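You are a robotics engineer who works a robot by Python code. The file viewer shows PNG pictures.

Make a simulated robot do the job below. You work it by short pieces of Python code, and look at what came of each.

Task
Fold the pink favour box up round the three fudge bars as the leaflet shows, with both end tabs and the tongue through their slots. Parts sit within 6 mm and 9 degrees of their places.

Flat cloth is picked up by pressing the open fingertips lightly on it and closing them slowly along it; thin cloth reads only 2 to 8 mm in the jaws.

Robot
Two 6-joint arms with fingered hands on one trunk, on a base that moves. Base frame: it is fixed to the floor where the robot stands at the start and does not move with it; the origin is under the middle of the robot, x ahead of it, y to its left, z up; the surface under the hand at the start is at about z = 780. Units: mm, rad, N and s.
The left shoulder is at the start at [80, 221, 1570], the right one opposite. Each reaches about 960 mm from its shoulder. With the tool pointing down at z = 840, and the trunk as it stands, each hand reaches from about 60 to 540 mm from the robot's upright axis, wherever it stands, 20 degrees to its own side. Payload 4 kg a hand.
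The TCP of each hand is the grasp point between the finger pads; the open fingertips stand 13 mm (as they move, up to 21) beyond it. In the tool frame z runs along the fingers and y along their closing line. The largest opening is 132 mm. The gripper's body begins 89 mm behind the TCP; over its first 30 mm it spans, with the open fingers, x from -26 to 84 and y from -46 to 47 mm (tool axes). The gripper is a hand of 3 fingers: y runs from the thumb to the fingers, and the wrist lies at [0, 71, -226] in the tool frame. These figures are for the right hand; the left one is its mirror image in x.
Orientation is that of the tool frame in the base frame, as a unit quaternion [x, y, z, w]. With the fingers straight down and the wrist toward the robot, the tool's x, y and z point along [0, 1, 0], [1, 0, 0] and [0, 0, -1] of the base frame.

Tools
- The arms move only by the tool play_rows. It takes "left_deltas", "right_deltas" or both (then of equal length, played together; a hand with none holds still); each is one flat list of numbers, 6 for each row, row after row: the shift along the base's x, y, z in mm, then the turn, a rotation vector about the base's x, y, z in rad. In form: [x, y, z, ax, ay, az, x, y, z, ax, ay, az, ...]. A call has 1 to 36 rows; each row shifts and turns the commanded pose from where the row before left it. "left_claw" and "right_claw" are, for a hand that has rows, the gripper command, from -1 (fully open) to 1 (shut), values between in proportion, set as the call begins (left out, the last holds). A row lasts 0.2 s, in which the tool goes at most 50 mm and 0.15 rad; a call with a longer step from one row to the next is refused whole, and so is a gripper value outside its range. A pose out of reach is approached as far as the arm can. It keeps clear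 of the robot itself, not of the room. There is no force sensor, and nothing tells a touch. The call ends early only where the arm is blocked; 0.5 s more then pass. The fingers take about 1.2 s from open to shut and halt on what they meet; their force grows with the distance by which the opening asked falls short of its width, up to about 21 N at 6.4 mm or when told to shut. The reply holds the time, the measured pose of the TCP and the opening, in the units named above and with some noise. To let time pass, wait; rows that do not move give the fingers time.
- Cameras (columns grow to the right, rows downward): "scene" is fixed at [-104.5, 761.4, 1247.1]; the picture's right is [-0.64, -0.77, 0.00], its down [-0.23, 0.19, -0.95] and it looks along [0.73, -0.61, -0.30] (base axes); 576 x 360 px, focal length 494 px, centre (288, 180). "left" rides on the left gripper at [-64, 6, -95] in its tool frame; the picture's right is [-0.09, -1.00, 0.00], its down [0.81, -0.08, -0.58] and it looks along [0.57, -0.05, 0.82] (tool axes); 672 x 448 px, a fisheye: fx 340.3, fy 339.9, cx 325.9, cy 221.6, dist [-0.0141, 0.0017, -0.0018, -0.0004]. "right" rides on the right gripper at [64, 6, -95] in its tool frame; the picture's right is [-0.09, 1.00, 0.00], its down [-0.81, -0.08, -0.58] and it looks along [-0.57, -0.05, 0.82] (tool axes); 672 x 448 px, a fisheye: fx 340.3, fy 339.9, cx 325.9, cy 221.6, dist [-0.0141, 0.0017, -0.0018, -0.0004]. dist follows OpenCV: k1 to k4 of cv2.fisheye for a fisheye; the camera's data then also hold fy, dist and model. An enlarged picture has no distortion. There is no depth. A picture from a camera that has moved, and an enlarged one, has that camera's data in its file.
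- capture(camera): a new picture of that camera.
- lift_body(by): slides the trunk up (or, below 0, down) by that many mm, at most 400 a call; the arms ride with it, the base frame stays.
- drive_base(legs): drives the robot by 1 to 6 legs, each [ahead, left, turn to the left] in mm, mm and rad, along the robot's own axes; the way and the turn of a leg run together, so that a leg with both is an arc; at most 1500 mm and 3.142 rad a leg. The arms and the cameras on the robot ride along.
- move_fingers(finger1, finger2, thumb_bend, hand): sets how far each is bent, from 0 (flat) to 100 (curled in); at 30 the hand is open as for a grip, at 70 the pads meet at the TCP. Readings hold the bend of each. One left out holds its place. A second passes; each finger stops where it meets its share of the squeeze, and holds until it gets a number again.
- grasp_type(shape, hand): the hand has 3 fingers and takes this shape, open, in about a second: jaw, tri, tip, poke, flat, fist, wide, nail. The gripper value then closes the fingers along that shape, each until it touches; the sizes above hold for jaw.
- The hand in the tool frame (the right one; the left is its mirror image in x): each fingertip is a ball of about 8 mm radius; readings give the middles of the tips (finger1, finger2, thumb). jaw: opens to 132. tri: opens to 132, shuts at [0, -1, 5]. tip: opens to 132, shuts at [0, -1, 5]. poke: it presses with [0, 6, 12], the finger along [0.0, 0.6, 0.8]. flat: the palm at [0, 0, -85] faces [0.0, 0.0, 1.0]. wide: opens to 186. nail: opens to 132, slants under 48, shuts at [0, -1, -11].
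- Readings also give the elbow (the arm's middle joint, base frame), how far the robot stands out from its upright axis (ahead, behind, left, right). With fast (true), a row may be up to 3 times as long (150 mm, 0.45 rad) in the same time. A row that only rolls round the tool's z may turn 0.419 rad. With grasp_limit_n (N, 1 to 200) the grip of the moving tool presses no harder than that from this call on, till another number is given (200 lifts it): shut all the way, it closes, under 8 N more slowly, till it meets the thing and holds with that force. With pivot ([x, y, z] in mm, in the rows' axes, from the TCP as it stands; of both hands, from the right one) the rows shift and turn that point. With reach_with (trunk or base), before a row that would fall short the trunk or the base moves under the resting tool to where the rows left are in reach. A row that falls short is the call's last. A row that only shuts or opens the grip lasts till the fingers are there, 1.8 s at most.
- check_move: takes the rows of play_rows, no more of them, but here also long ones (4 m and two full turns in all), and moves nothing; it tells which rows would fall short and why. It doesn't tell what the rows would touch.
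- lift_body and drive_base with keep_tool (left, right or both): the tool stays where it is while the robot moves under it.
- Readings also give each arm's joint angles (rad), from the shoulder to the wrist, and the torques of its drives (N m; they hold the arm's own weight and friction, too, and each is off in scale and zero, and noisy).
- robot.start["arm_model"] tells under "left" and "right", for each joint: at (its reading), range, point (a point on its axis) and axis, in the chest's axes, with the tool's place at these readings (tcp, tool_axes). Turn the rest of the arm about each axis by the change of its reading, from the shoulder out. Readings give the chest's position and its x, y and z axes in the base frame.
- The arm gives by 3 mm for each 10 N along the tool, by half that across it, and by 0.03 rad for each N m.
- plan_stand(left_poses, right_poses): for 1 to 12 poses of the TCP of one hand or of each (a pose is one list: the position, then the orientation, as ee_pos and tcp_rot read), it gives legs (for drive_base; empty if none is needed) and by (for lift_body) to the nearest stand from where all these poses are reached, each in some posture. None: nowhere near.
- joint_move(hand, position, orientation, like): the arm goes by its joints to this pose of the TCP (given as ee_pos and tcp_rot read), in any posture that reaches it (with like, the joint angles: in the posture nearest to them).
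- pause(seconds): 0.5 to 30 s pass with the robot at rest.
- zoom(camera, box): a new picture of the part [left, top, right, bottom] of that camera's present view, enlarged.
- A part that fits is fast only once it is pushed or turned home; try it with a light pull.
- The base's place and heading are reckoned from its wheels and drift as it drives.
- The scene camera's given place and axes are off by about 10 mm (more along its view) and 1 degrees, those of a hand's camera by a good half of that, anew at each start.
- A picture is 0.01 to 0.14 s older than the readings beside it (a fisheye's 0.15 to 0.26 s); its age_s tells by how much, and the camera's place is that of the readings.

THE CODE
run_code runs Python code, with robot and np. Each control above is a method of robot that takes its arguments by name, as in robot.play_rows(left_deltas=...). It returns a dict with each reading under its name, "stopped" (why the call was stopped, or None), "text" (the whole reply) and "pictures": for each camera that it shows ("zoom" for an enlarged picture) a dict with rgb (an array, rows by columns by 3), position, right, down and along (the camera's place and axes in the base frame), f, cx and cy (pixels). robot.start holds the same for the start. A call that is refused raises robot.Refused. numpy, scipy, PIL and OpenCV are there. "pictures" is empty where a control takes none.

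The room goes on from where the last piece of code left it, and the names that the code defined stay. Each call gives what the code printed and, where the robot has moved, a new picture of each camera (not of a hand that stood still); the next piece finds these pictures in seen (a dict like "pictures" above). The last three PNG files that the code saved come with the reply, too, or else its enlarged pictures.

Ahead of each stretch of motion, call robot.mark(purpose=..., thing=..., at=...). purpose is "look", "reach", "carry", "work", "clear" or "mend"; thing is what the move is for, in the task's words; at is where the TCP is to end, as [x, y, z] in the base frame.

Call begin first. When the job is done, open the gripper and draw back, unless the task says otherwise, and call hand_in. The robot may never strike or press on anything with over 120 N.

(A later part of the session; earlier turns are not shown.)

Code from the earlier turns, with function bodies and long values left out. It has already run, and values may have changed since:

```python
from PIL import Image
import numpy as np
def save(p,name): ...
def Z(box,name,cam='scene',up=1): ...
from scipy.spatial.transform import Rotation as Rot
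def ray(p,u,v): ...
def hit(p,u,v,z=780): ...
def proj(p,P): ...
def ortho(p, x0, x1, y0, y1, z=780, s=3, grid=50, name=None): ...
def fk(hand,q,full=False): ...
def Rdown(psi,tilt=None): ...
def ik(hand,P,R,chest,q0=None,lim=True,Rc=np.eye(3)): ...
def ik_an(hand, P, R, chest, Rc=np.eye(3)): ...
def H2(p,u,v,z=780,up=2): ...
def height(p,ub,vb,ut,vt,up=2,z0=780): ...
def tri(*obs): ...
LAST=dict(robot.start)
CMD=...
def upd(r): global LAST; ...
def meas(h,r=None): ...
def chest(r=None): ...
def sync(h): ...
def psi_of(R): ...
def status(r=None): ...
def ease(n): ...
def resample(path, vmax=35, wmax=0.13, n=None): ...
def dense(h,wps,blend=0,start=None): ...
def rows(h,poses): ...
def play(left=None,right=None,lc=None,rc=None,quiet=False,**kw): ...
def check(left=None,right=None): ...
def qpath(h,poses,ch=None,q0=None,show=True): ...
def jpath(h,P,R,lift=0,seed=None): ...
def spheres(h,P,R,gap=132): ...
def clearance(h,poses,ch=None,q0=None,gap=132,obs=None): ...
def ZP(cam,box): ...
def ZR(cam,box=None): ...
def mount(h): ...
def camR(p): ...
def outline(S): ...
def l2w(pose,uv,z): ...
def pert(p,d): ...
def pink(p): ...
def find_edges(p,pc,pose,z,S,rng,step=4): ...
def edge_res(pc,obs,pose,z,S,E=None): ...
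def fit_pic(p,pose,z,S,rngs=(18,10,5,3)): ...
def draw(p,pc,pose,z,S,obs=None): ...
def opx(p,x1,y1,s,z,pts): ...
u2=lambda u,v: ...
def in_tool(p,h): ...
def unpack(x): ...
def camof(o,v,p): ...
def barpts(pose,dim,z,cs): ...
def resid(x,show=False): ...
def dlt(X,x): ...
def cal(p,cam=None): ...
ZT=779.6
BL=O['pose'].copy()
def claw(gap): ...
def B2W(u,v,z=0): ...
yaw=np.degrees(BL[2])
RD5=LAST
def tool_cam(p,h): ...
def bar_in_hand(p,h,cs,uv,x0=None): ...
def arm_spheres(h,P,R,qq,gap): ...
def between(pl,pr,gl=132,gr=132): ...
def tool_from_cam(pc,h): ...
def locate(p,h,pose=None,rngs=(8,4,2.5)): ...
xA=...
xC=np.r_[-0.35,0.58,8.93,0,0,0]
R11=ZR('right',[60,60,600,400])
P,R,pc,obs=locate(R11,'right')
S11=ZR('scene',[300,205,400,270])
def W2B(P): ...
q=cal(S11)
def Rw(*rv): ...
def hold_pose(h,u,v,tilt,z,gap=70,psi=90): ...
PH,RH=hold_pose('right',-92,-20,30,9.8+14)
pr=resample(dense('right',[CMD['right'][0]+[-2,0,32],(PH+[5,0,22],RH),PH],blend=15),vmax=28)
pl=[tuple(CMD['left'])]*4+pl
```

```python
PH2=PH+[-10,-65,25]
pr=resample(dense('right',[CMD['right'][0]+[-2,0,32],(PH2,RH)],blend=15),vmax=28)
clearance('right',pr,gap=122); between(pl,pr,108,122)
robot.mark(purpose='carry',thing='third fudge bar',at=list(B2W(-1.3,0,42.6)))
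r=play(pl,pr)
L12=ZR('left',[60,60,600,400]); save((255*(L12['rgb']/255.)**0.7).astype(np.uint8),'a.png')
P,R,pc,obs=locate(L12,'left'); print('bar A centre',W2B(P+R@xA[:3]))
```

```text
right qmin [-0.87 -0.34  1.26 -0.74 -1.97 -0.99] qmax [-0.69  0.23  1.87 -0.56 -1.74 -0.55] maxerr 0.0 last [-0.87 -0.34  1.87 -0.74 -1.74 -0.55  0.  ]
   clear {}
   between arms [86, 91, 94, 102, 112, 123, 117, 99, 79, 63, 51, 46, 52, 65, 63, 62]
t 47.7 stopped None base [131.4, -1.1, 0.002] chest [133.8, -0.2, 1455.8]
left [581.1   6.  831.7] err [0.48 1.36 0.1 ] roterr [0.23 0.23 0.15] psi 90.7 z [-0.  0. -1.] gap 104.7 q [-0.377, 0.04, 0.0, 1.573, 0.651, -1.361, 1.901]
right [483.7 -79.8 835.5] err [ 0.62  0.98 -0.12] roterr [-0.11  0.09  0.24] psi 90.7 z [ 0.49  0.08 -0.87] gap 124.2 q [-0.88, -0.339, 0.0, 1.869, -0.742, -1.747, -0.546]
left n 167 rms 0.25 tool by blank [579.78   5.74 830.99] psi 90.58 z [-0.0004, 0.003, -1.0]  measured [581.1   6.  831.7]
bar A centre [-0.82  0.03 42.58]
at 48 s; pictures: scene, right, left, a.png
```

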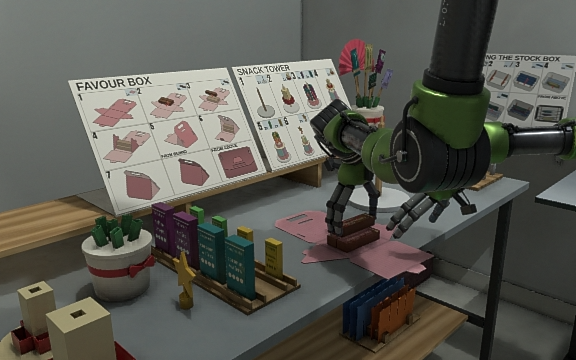

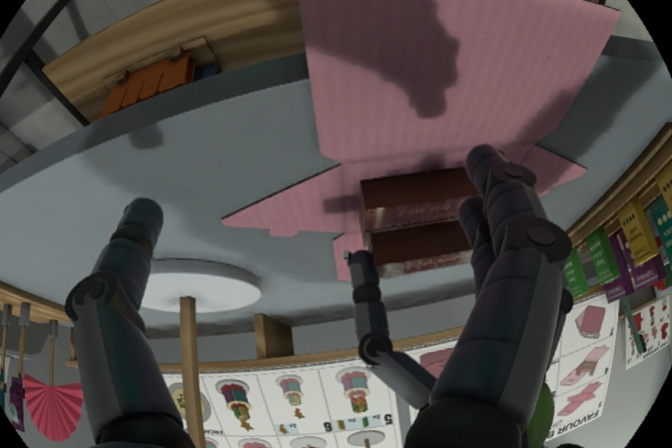

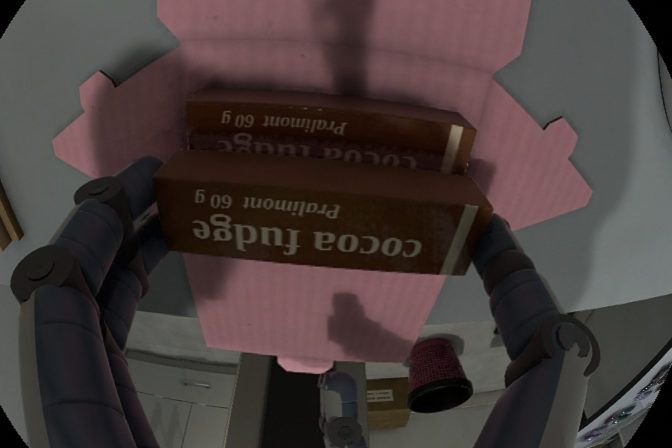

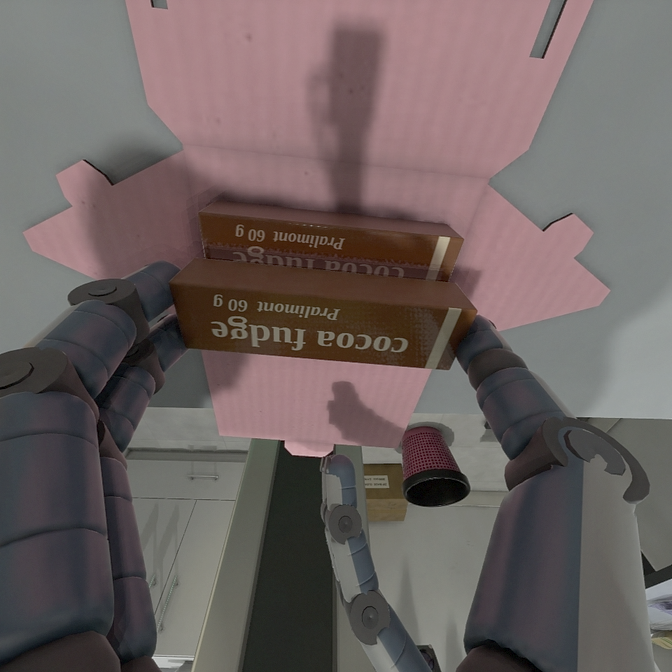

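```python
play(resample(dense('left',[CMD['left'][0]+[0.6,0,-9.0]]),n=2),quiet=True)
robot.mark(purpose='clear',thing='third fudge bar',at=list(B2W(0,0,70)))
r=upd(robot.grasp_type(shape='nail',hand='left')); print(r['left_fingertips'],r['left_finger_gap'])
play(resample(dense('left',[B2W(-0.5,8,72)]),n=2),quiet=True)
robot.mark(purpose='reach',thing='left end flap',at=list(B2W(0,138,30)))
pl=resample(dense('left',[B2W(-0.5,120,72),B2W(-0.5,136,32)],blend=25),vmax=28)
pr=resample(dense('right',[PH+[0,0,-4]]),n=len(pl))
clearance('left',pl,gap=60); between(pl,pr,100,100)
r=play(pl,pr,lc=claw(40),rc=claw(70),grasp_limit_n=200)
print(r['left_fingertips'],r['left_bend'],r['right_fingertips'])
S13=ZR('scene',[275,215,355,270]); Image.fromarray(S13['rgb']).resize((1152,720),Image.LANCZOS).save('b.png')
L13=ZR('left',[190,120,450,320]); save((255*(L13['rgb']/255.)**0.7).astype(np.uint8),'a.png')
```

```text
[[-12.2, 72.9, 4.6], [11.5, 74.3, 5.2], [0.0, -74.5, 4.0]] 131.2
left qmin [-0.33 -0.03  1.58  0.66 -1.58  1.58] qmax [-0.02  0.03  1.69  0.7  -1.43  1.89] maxerr 0.0 last [-0.02 -0.02  1.58  0.7  -1.54  1.58  0.  ]
   clear {'rackL': 38, 'small': 33}
   between arms [69, 67, 66, 67, 71, 70, 68, 66]
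t 52.5 stopped None base [131.4, -1.1, 0.002] chest [133.9, 0.9, 1455.1]
left [581.5 143.6 811.6] err [1.36 1.96 0.  ] roterr [0.23 0.23 0.04] psi 90.6 z [-0.  0. -1.] gap 40.5 q [-0.024, -0.028, 0.0, 1.59, 0.695, -1.546, 1.592]
right [494.7 -17.  807.6] err [ 1.62 -1.22  0.98] roterr [-0.08  0.09  0.13] psi 90.6 z [ 0.49  0.08 -0.87] gap 69.6 q [-0.984, -0.178, 0.0, 1.655, -0.712, -1.777, -0.429]
[[-11.6, 27.4, -11.4], [11.9, 27.8, -10.9], [0.4, -28.5, -11.7]] [62.0, 62.0, 48.0] [[11.9, 43.3, 5.5], [-11.5, 43.3, 5.0], [0.2, -44.5, 4.3]]
at 53 s; pictures: scene, right, left, b.png, a.png
```

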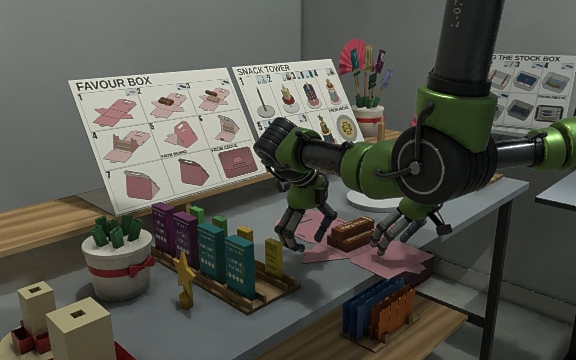

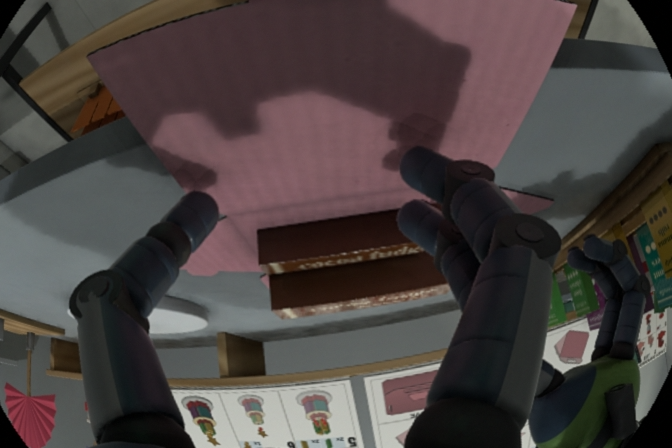

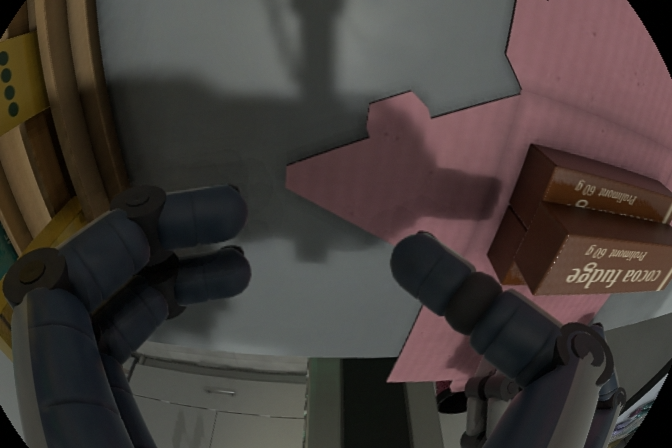

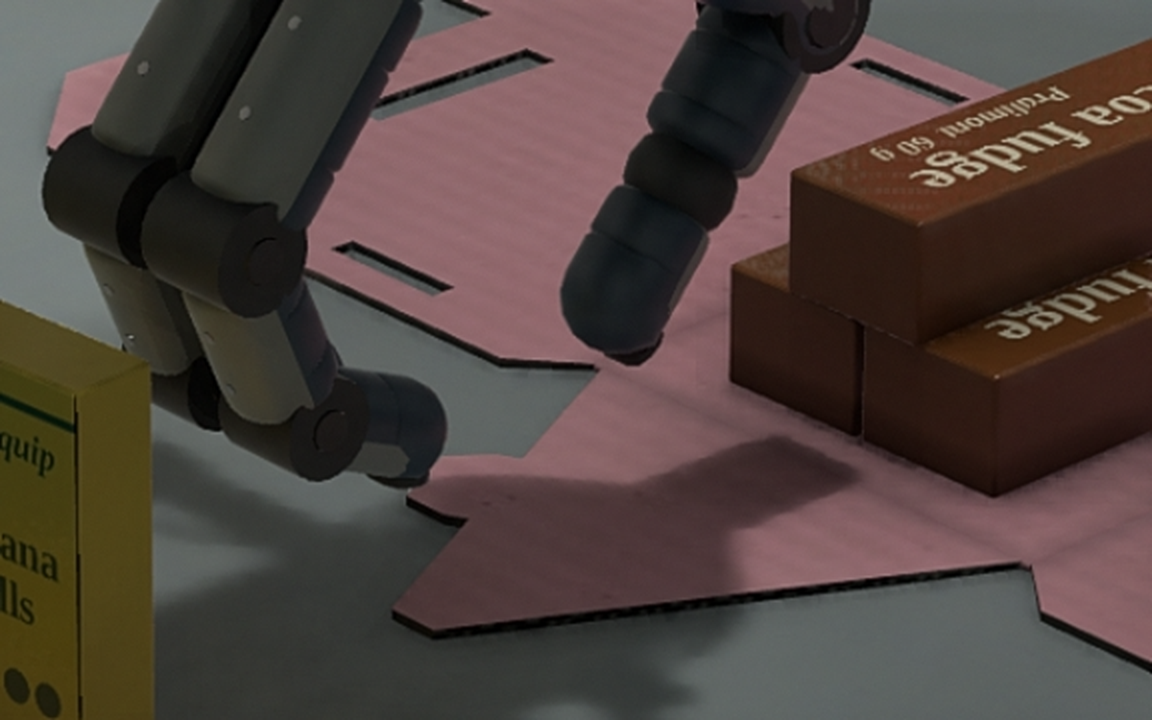

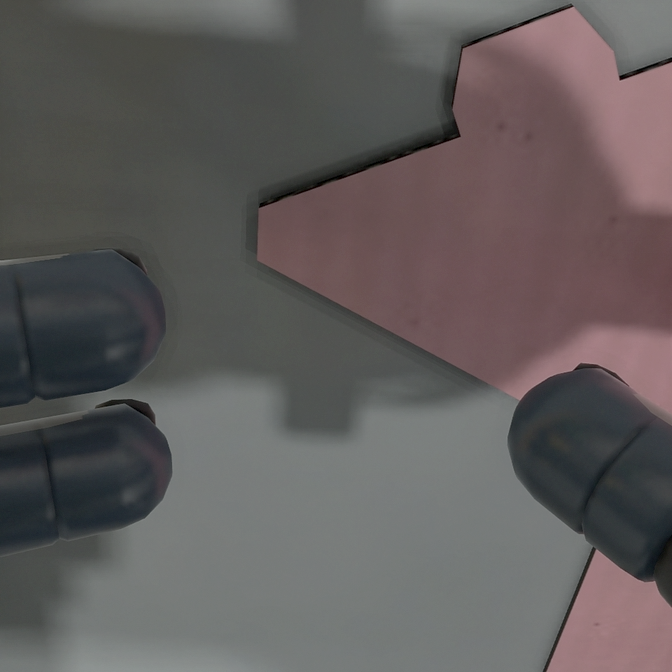

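```python
R13=ZR('right',[560,225,640,290]); save((255*(R13['rgb']/255.)**0.6).astype(np.uint8),'a.png')
S13b=ZR('scene',[288,236,312,254]); Image.fromarray((255*(S13b['rgb']/255.)**0.6).astype(np.uint8)).resize((1152,720),Image.LANCZOS).save('b.png')
L13b=ZR('left',[195,175,265,305]); save((255*(L13b['rgb']/255.)**0.55).astype(np.uint8),'c.png')
L13w=ZR('left',[270,0,660,390]); Pl,Rl,pcl,obs=locate(L13w,'left'); print(W2B(Pl))
R13w=ZR('right',[70,0,600,300]); Pr,Rr,pcr,obs=locate(R13w,'right'); print(W2B(Pr))
```

```text
left n 134 rms 0.20 tool by blank [579.87 142.   814.02] psi 90.58 z [-0.0029, 0.0011, -1.0]  measured [581.5 143.6 811.6]
[ -0.76 136.36  34.42]
right n 69 rms 0.35 tool by blank [493.1  -16.54 805.9 ] psi 90.68 z [0.4925, 0.0768, -0.8669]  measured [494.7 -17.  807.6]
[-89.01 -21.36  26.3 ]
at 53 s; pictures: a.png, b.png, c.png
```

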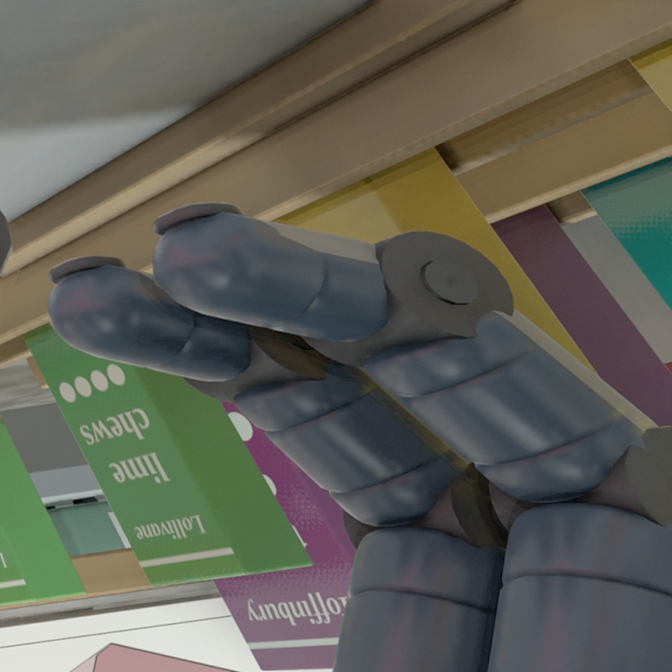

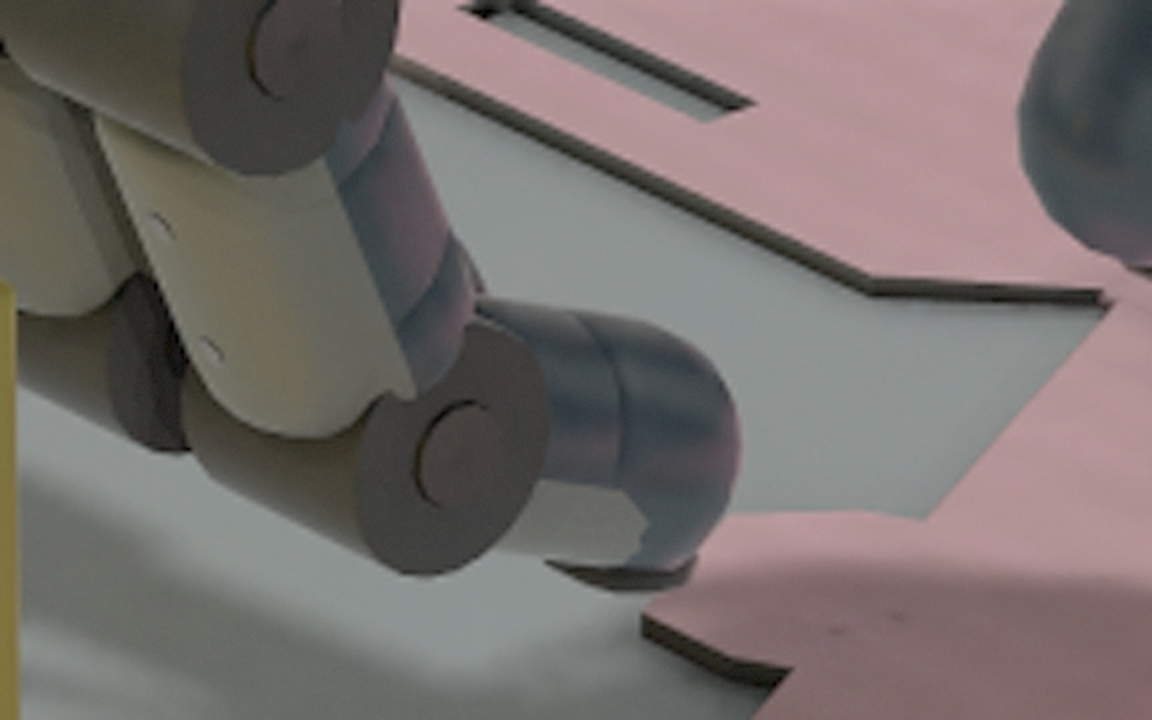

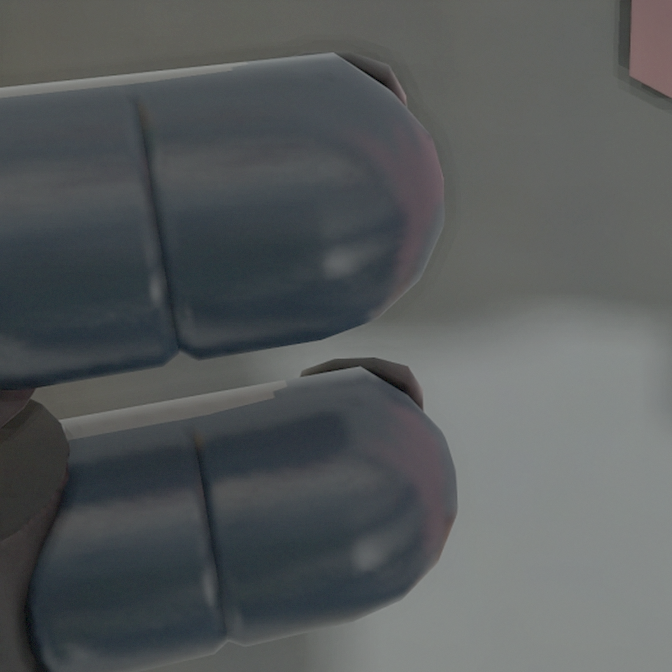

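```python
def on_plane(p,u,v,P0,n):
    o,d=ray(p,u,v); return o+d*((P0-o)@n)/(d@n)
q=cal(R13); Pm,Rm=meas('left'); Pm=(Pm+Pl)/2
for nm,uv,xx in [('nail front',(155,225),12),('nail mid bottom',(200,203),12),('nail back',(240,208),12),('tip front',(152,265),12),('tip top',(200,315),12),('knuckle c',(450,282),22),('knuckle bottom',(430,231),22),('f1 nail front',(50,275),-12),('f1 nail bottom',(90,256),-12),('f1 tip front',(49,305),-12)]:
    X=on_plane(q,*uv,Pm+Rm@[xx,0,0],Rm[:,0]); print(nm,Rm.T@(X-Pm),X[2])
q=cal(S13b)
for nm,uv,xx in [('nail front',(697,560),12),('nail bottom',(635,590),12),('tip front',(740,440),12),('knuckle c',(465,455),22),('knuckle bottom',(420,576),22)]:
    X=on_plane(q,*u2(*uv),Pm+Rm@[xx,0,0],Rm[:,0]); print(nm,Rm.T@(X-Pm),X[2])
q=cal(S13)
for nm,uv,xx in [('thumb nail front',(607,356),0),('thumb nail bottom',(635,365),0),('thumb tip front',(560,295),0)]:
    X=on_plane(q,*u2(*uv),Pm+Rm@[xx,0,0],Rm[:,0]); print(nm,Rm.T@(X-Pm),X[2])
```

```text
nail front [12.   22.21 -4.69] 817.6371265656998
nail mid bottom [12.   30.45 -2.25] 815.2313332339003
nail back [12.   35.68 -3.89] 816.8967614367657
tip front [ 12.    18.55 -10.71] 823.6472684345727
tip top [ 12.    21.22 -19.05] 831.9961998284566
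knuckle c [ 22.    46.8  -21.06] 834.1445577633104
knuckle bottom [ 22.    48.7  -13.61] 826.705017193801
f1 nail front [-12.    23.21  -4.63] 817.4838302945249
f1 nail bottom [-12.    31.24  -2.33] 815.2184979632608
f1 tip front [-12.    20.55  -9.66] 822.504986762387
nail front [12.   21.96  0.17] 812.7742635416205
nail bottom [12.   27.15  0.59] 812.3749299403997
tip front [12.   18.38 -6.91] 819.8398814806114
knuckle c [ 22.    49.96 -19.12] 832.221473714159
knuckle bottom [ 22.    53.59 -12.24] 825.357398819549
thumb nail front [ -0.   -26.74  -0.92] 813.6193116983536
thumb nail bottom [ -0.   -32.93   2.49] 810.184875397259
thumb tip front [ -0.   -16.38 -14.43] 827.1728829896318
at 53 s; pictures: none, as the robot has not moved
```

```python
robot.mark(purpose='reach',thing='left end flap',at=list(B2W(-12.3,134,0)))
RLn=Rw(0,0,yaw)@Rw(-4.5,0,0)@Rdown(90)
NL=np.array([-12.3,22.0,-1.0])   # nail edge of the left hand's far finger
offL=np.array([-0.3,-1.0,0.3])   # command minus reached
def nailL(u,v,z,R=None):
    R=RLn if R is None else R; return (B2W(u,v,z)-R@NL+offL,R)
pl=resample(dense('left',[nailL(0,157,8),nailL(0,157,-1.5)]),vmax=10,n=6)
pr=resample(dense('right',[CMD['right'][0]+[0,0,-13.5]]),n=5)
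r=play(pl,pr); print(r['left_fingertips'],r['right_fingertips'],r['right_joint torques'])
def G(p,g=0.65): return (255*(p['rgb']/255.)**g).astype(np.uint8)
def SZ(box,name,g=0.7):
    p=ZR('scene',box); Image.fromarray(G(p,g)).resize((1152,720),Image.LANCZOS).save(name); return p
SZ([288,243,324,266],'b.png')
L14=ZR('left',[190,150,330,290]); save(G(L14),'a.png')
R14=ZR('right',[500,165,640,290]); save(G(R14),'c.png')
```

```text
t 55.2 stopped None base [131.4, -1.1, 0.002] chest [131.3, 2.4, 1455.8]
left [569.1 140.9 778.7] err [ 1.05  1.38 -0.43] roterr [ 0.37 -0.09  0.16] psi 90.7 z [ 0.   -0.07 -1.  ] gap 39.7 q [0.014, -0.042, 0.0, 1.489, 0.775, -1.485, 1.48]
right [494.5 -15.  800.4] err [1.42 0.78 7.28] roterr [-1.08 -0.26 -0.15] psi 90.4 z [ 0.5   0.06 -0.87] gap 70.3 q [-0.995, -0.161, 0.0, 1.609, -0.721, -1.775, -0.407]
[[-11.6, 27.4, -11.4], [11.9, 27.8, -10.9], [-0.2, -29.0, -11.0]] [[11.9, 43.3, 5.5], [-11.5, 43.3, 5.0], [0.2, -44.5, 4.3]] [-0.5, 0.96, 0.73, 1.71, 2.38, 0.28, -0.57]
at 55 s; pictures: scene, right, left, b.png, a.png, c.png
```

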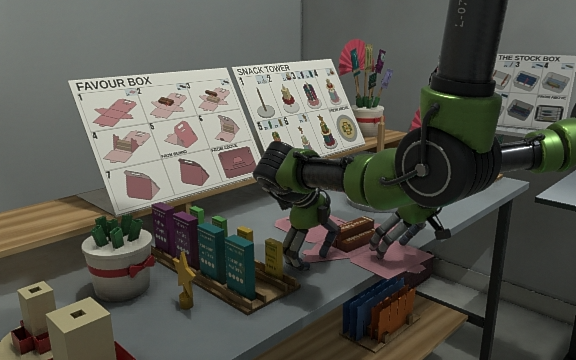

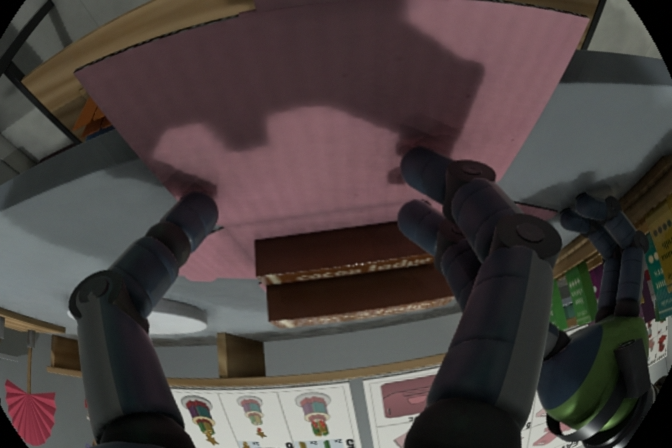

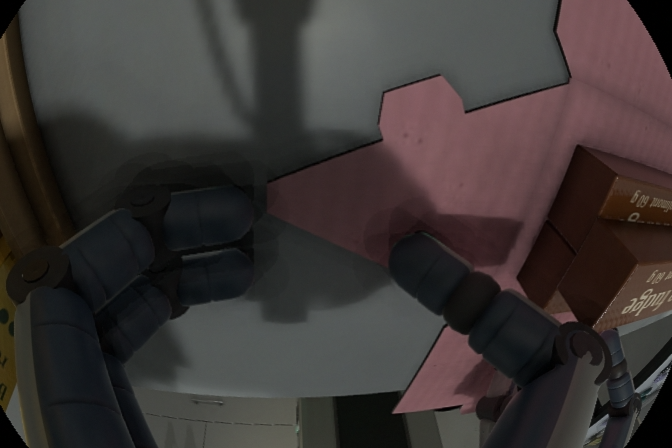

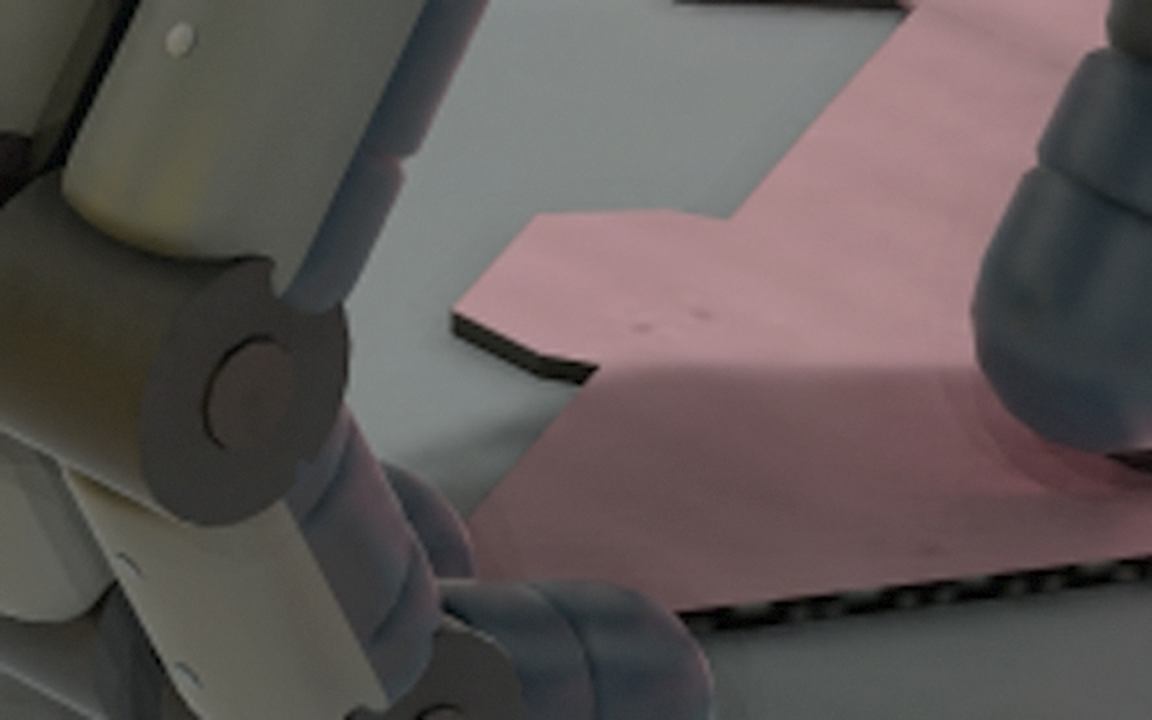

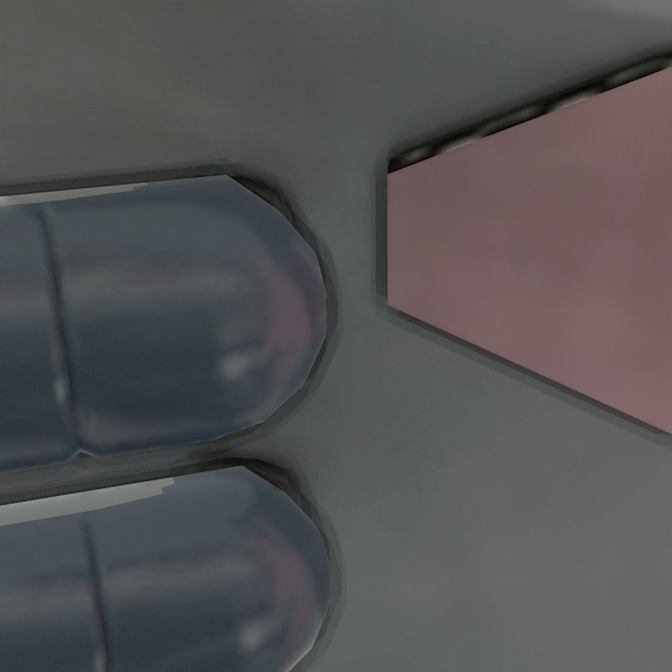

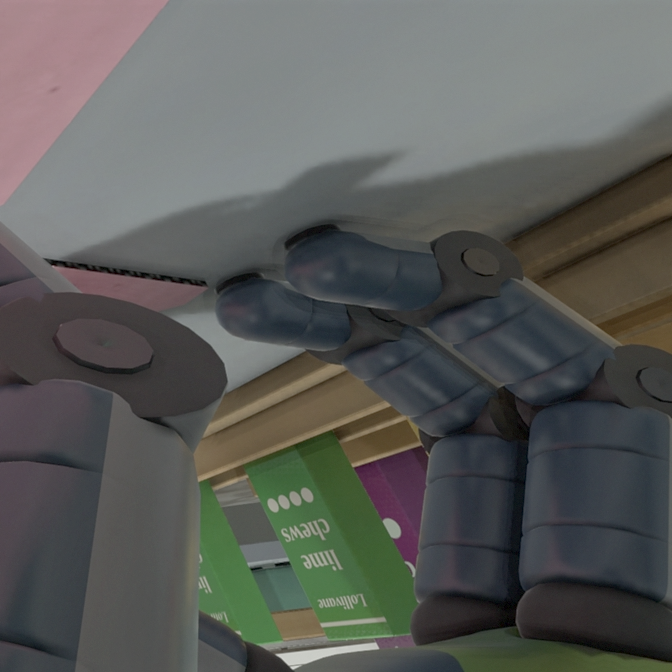

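```python
HIST=[]
def upd(r):
    global LAST
    LAST=r; HIST.append({k:v for k,v in r.items() if k not in('pictures','text')}); return r
print(LAST['left_joint torques'],RD5['left_joint torques'],RD5['left_joint angles'])
R14w=ZR('right',[70,0,600,300]); Pr,Rr,pcr,obs=locate(R14w,'right'); print(W2B(Pr))
L14w=ZR('left',[250,0,660,410]); Pl,Rl,pcl,obs=locate(L14w,'left'); print(W2B(Pl),'nail',W2B(Pl+Rl@NL))
R14b=ZR('right',[535,190,585,240]); save(G(R14b,0.6),'c.png')
S14=SZ([290,254,314,270],'b.png')
```

```text
[0.15, 10.07, 0.95, 9.78, 0.36, -0.06, -0.02] [0.24, 12.96, 0.02, 10.22, 0.36, 0.21, 0.03] [-0.361, 0.079, 0.0, 1.492, 0.66, -1.337, 1.861]
right n 68 rms 0.39 tool by blank [493.29 -14.2  798.82] psi 90.50 z [0.4982, 0.0588, -0.8651]  measured [494.5 -15.  800.4]
[-88.8  -19.02  19.22]
left n 78 rms 0.19 tool by blank [567.35 139.91 778.18] psi 90.74 z [0.0026, -0.0766, -0.9971]  measured [569.1 140.9 778.7]
[-13.3  134.39  -1.42] nail [ -1.08 156.45  -2.09]
at 55 s; pictures: c.png, b.png
```

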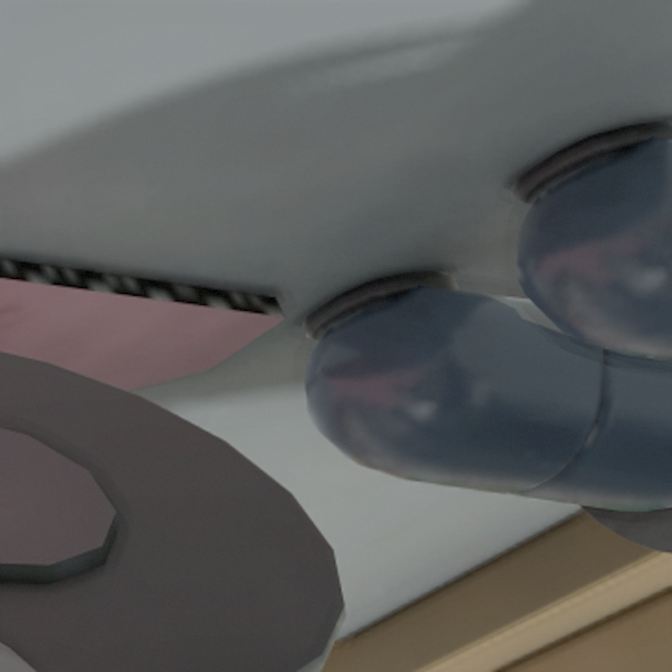

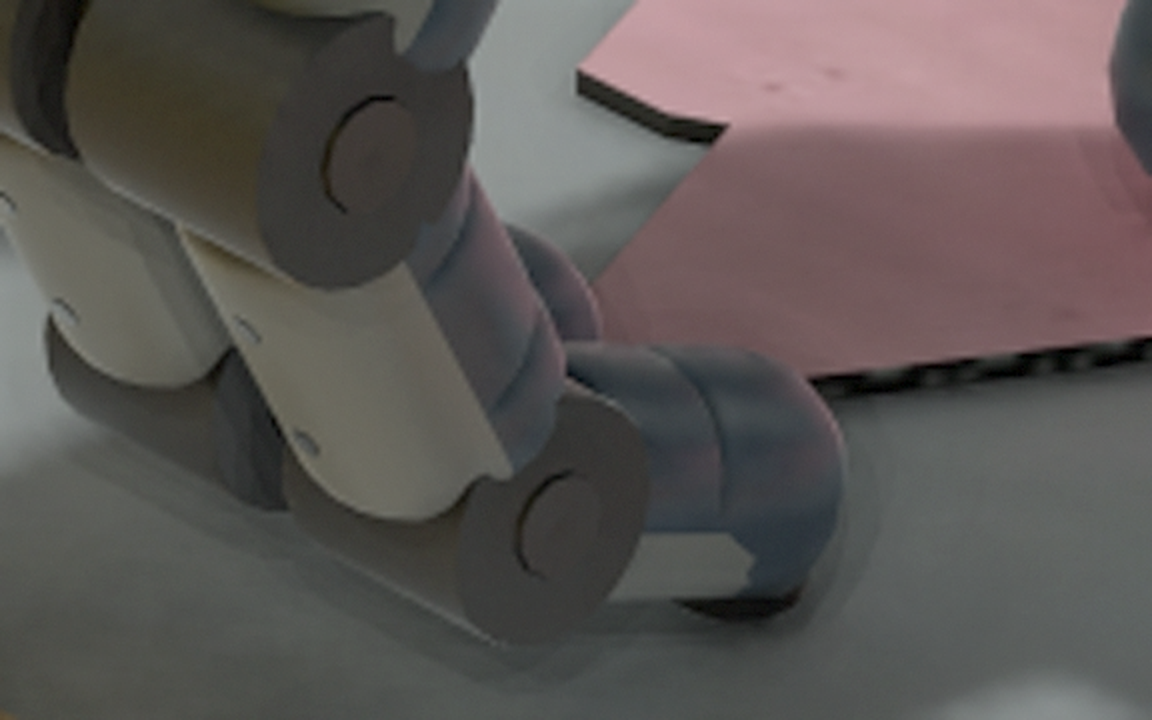

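```python
def like(p,pc):  # the zoom p with the located pose of pc (same camera, same stop)
    q=cal(p); 
    for k in ('position','right','down','along'): q[k]=pc[k]
    return q
q=like(R14b,pcr); ex=np.array([np.cos(BL[2]),np.sin(BL[2]),0])
for nm,uv,u in [('card top',(283,315),-4.8),('card bottom',(277,297),-4.8),('nail front lo',(305,322),-1),('nail front hi',(312,338),-1),('nail near edge',(380,278),-6),('tip front',(307,395),-1),('f2 nail front',(516,185),-25.5)]:
    print(nm,W2B(on_plane(q,*uv,B2W(u,0),ex)))
print(LAST['left_joint torques'])
```

```text
card top [ -4.8  152.43   1.74]
card bottom [ -4.8  152.68   0.12]
nail front lo [ -1.   157.02   1.15]
nail front hi [ -1.   156.91   2.62]
nail near edge [ -6.   160.16   0.11]
tip front [ -1.   154.29   7.47]
f2 nail front [-25.5  155.69   1.89]
[0.15, 10.07, 0.95, 9.78, 0.36, -0.06, -0.02]
at 55 s; pictures: none, as the robot has not moved
```

```python
robot.mark(purpose='work',thing='left end flap',at=list(B2W(-12.3,127,0)))
offL=np.array([0.4,-1.0,0.3])
r=play([nailL(0,156.5,-3.5),nailL(0,156,-3.8)]); print(r['left_joint torques'],r['left_fingertips'])
R15a=ZR('right',[535,190,585,240])
r=play(resample(dense('left',[nailL(0,149.5,-3.8)]),n=4)); print(r['left_joint torques'],r['left_fingertips'])
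R15=ZR('right',[530,190,580,240]); save(np.hstack([G(R15a,0.6),G(R15,0.6)]),'c.png')
L15=ZR('left',[190,150,330,290]); save(G(L15),'a.png')
SZ([292,248,328,270],'b.png');
```

```text
t 56.2 stopped None base [131.4, -1.1, 0.002] chest [131.2, 1.0, 1455.3]
left [569.3 140.5 778.4] err [0.54 1.98 1.57] roterr [ 0.26 -0.2   0.16] psi 90.7 z [ 0.   -0.07 -1.  ] gap 40.1 q [0.012, -0.042, 0.0, 1.487, 0.775, -1.482, 1.478]
right [494.3 -15.  800.8] err [1.22 0.78 7.68] roterr [-0.88 -0.38  0.02] psi 90.6 z [ 0.5   0.06 -0.87] gap 70.7 q [-0.995, -0.162, 0.0, 1.613, -0.721, -1.772, -0.407]
[-0.51, 6.6, 0.0, 6.69, 0.11, 0.16, -0.06] [[-11.6, 27.4, -11.4], [11.9, 27.8, -10.9], [-0.3, -29.2, -12.3]]
t 57.7 stopped None base [131.4, -1.1, 0.002] chest [131.4, 1.0, 1455.2]
left [569.9 134.4 778.6] err [1.08 2.38 1.77] roterr [ 0.6  -0.09  0.04] psi 90.6 z [ 0.   -0.07 -1.  ] gap 39.8 q [-0.007, -0.042, 0.0, 1.491, 0.771, -1.471, 1.494]
right [494.3 -15.1 800.5] err [1.22 0.68 7.38] roterr [-0.8  -0.38  0.16] psi 90.7 z [ 0.5   0.07 -0.87] gap 69.7 q [-0.993, -0.164, 0.0, 1.613, -0.721, -1.77, -0.408]
[-0.34, 6.51, -0.25, 5.97, 0.59, 0.06, -0.02] [[-11.6, 27.4, -11.4], [12.2, 29.0, -10.4], [-0.3, -29.2, -12.3]]
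at 58 s; pictures: scene, left, c.png, a.png, b.png
```

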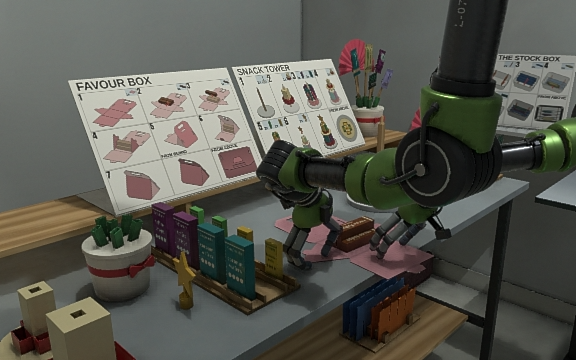

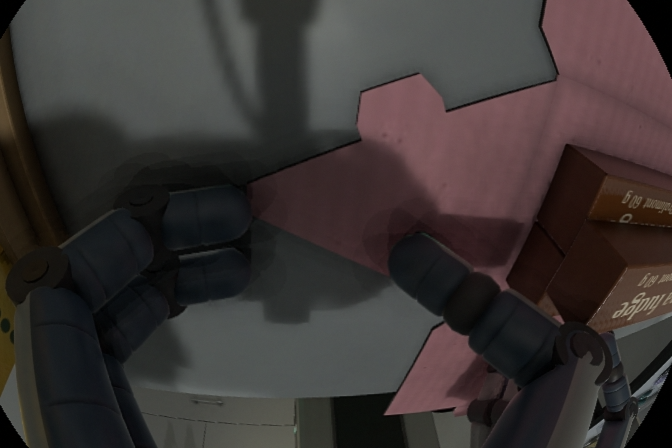

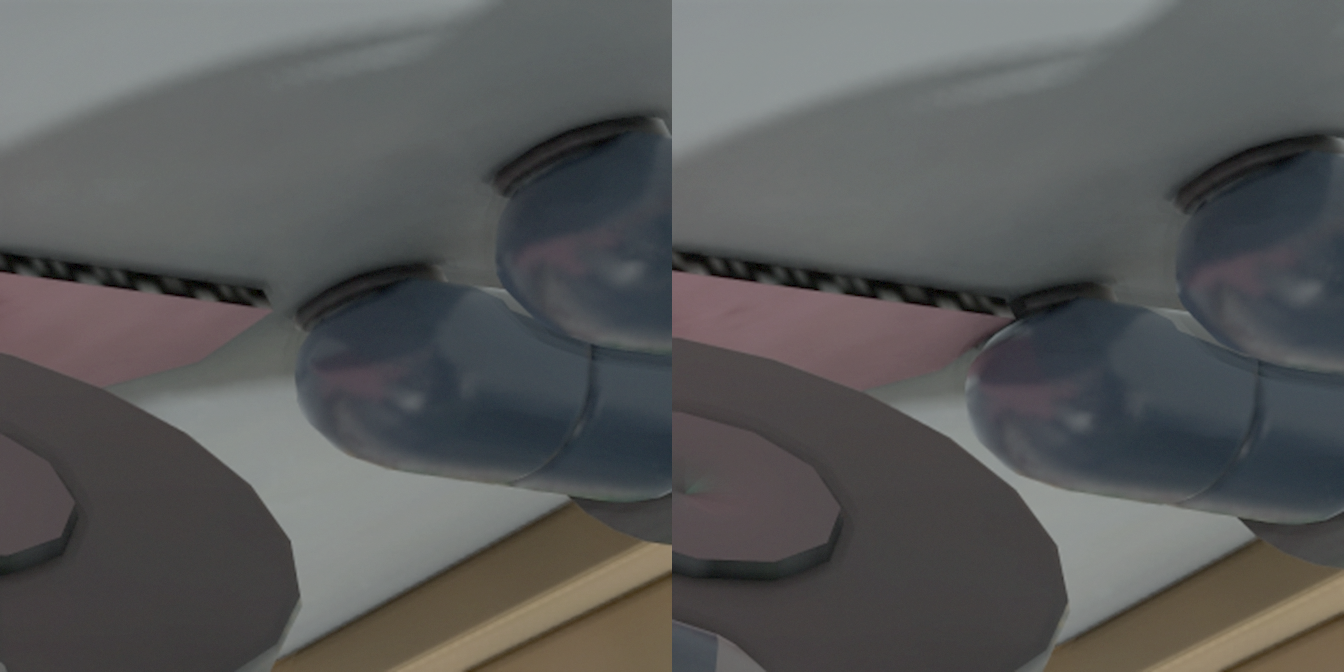

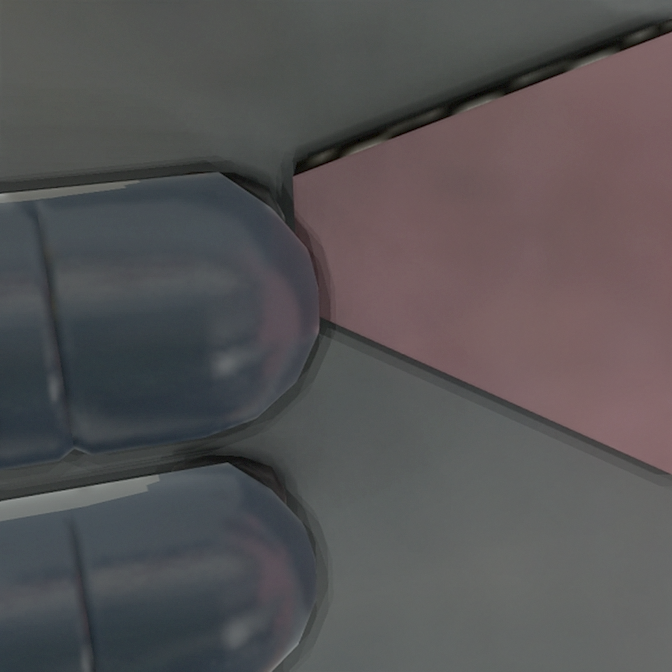

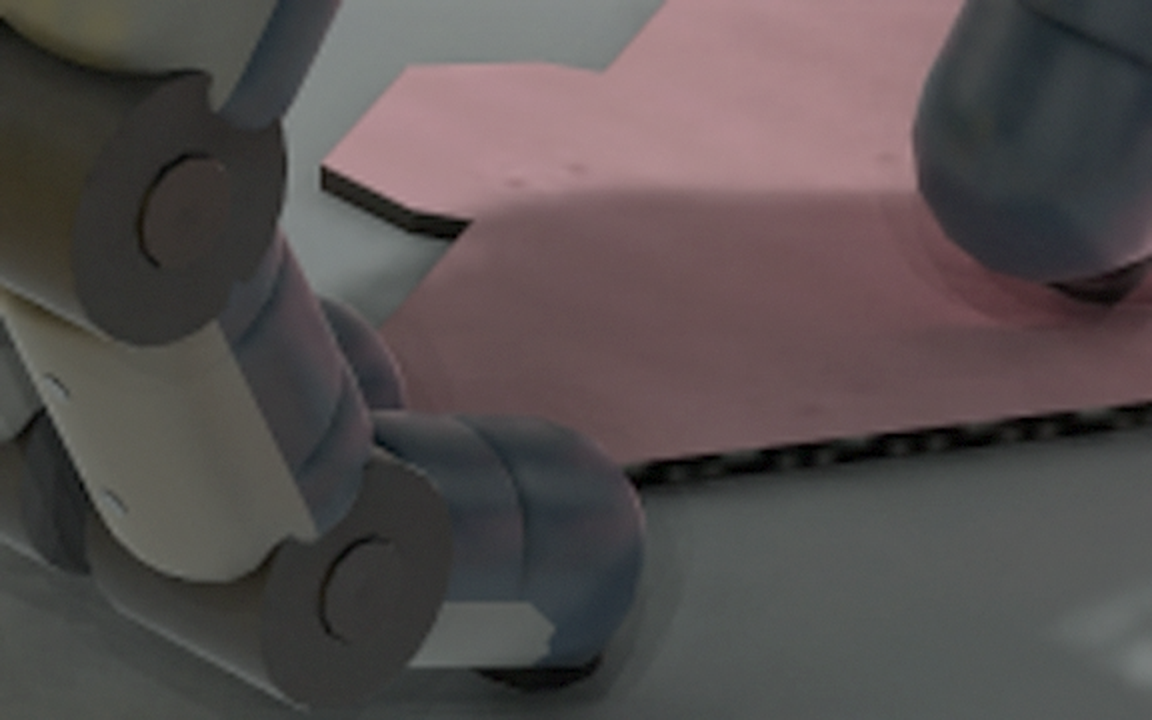

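```python
def arcL(th,r,u=0): 
    t=np.radians(th); return nailL(u,65.3+r*np.cos(t),-1.5+r*np.sin(t))
r=play([nailL(0,148.5,-3.3)]+[arcL(t,83.3) for t in (0,2,5,8,10)]); print(r['left_joint torques'],r['left_fingertips'])
R16=ZR('right',[500,165,620,285]); save(G(R16,0.6),'c.png')
L16=ZR('left',[190,150,330,290]); save(G(L16),'a.png')
SZ([288,235,348,272],'b.png');
```

```text
t 59.4 stopped None base [131.4, -1.1, 0.002] chest [131.9, 0.6, 1455.9]
left [569.5 131.4 792.2] err [ 0.66  1.54 -1.39] roterr [0.26 0.02 0.04] psi 90.6 z [ 0.   -0.07 -1.  ] gap 39.8 q [-0.01, -0.051, 0.0, 1.539, 0.775, -1.499, 1.525]
right [494.4 -15.1 800.6] err [1.32 0.68 7.48] roterr [-0.88 -0.27  0.02] psi 90.6 z [ 0.49  0.06 -0.87] gap 70.2 q [-0.995, -0.162, 0.0, 1.613, -0.721, -1.773, -0.408]
[0.77, 11.07, -0.5, 10.52, 0.36, -0.1, 0.06] [[-11.6, 27.4, -11.4], [11.7, 28.1, -10.8], [-0.3, -29.2, -12.3]]
at 59 s; pictures: scene, left, c.png, a.png, b.png
```

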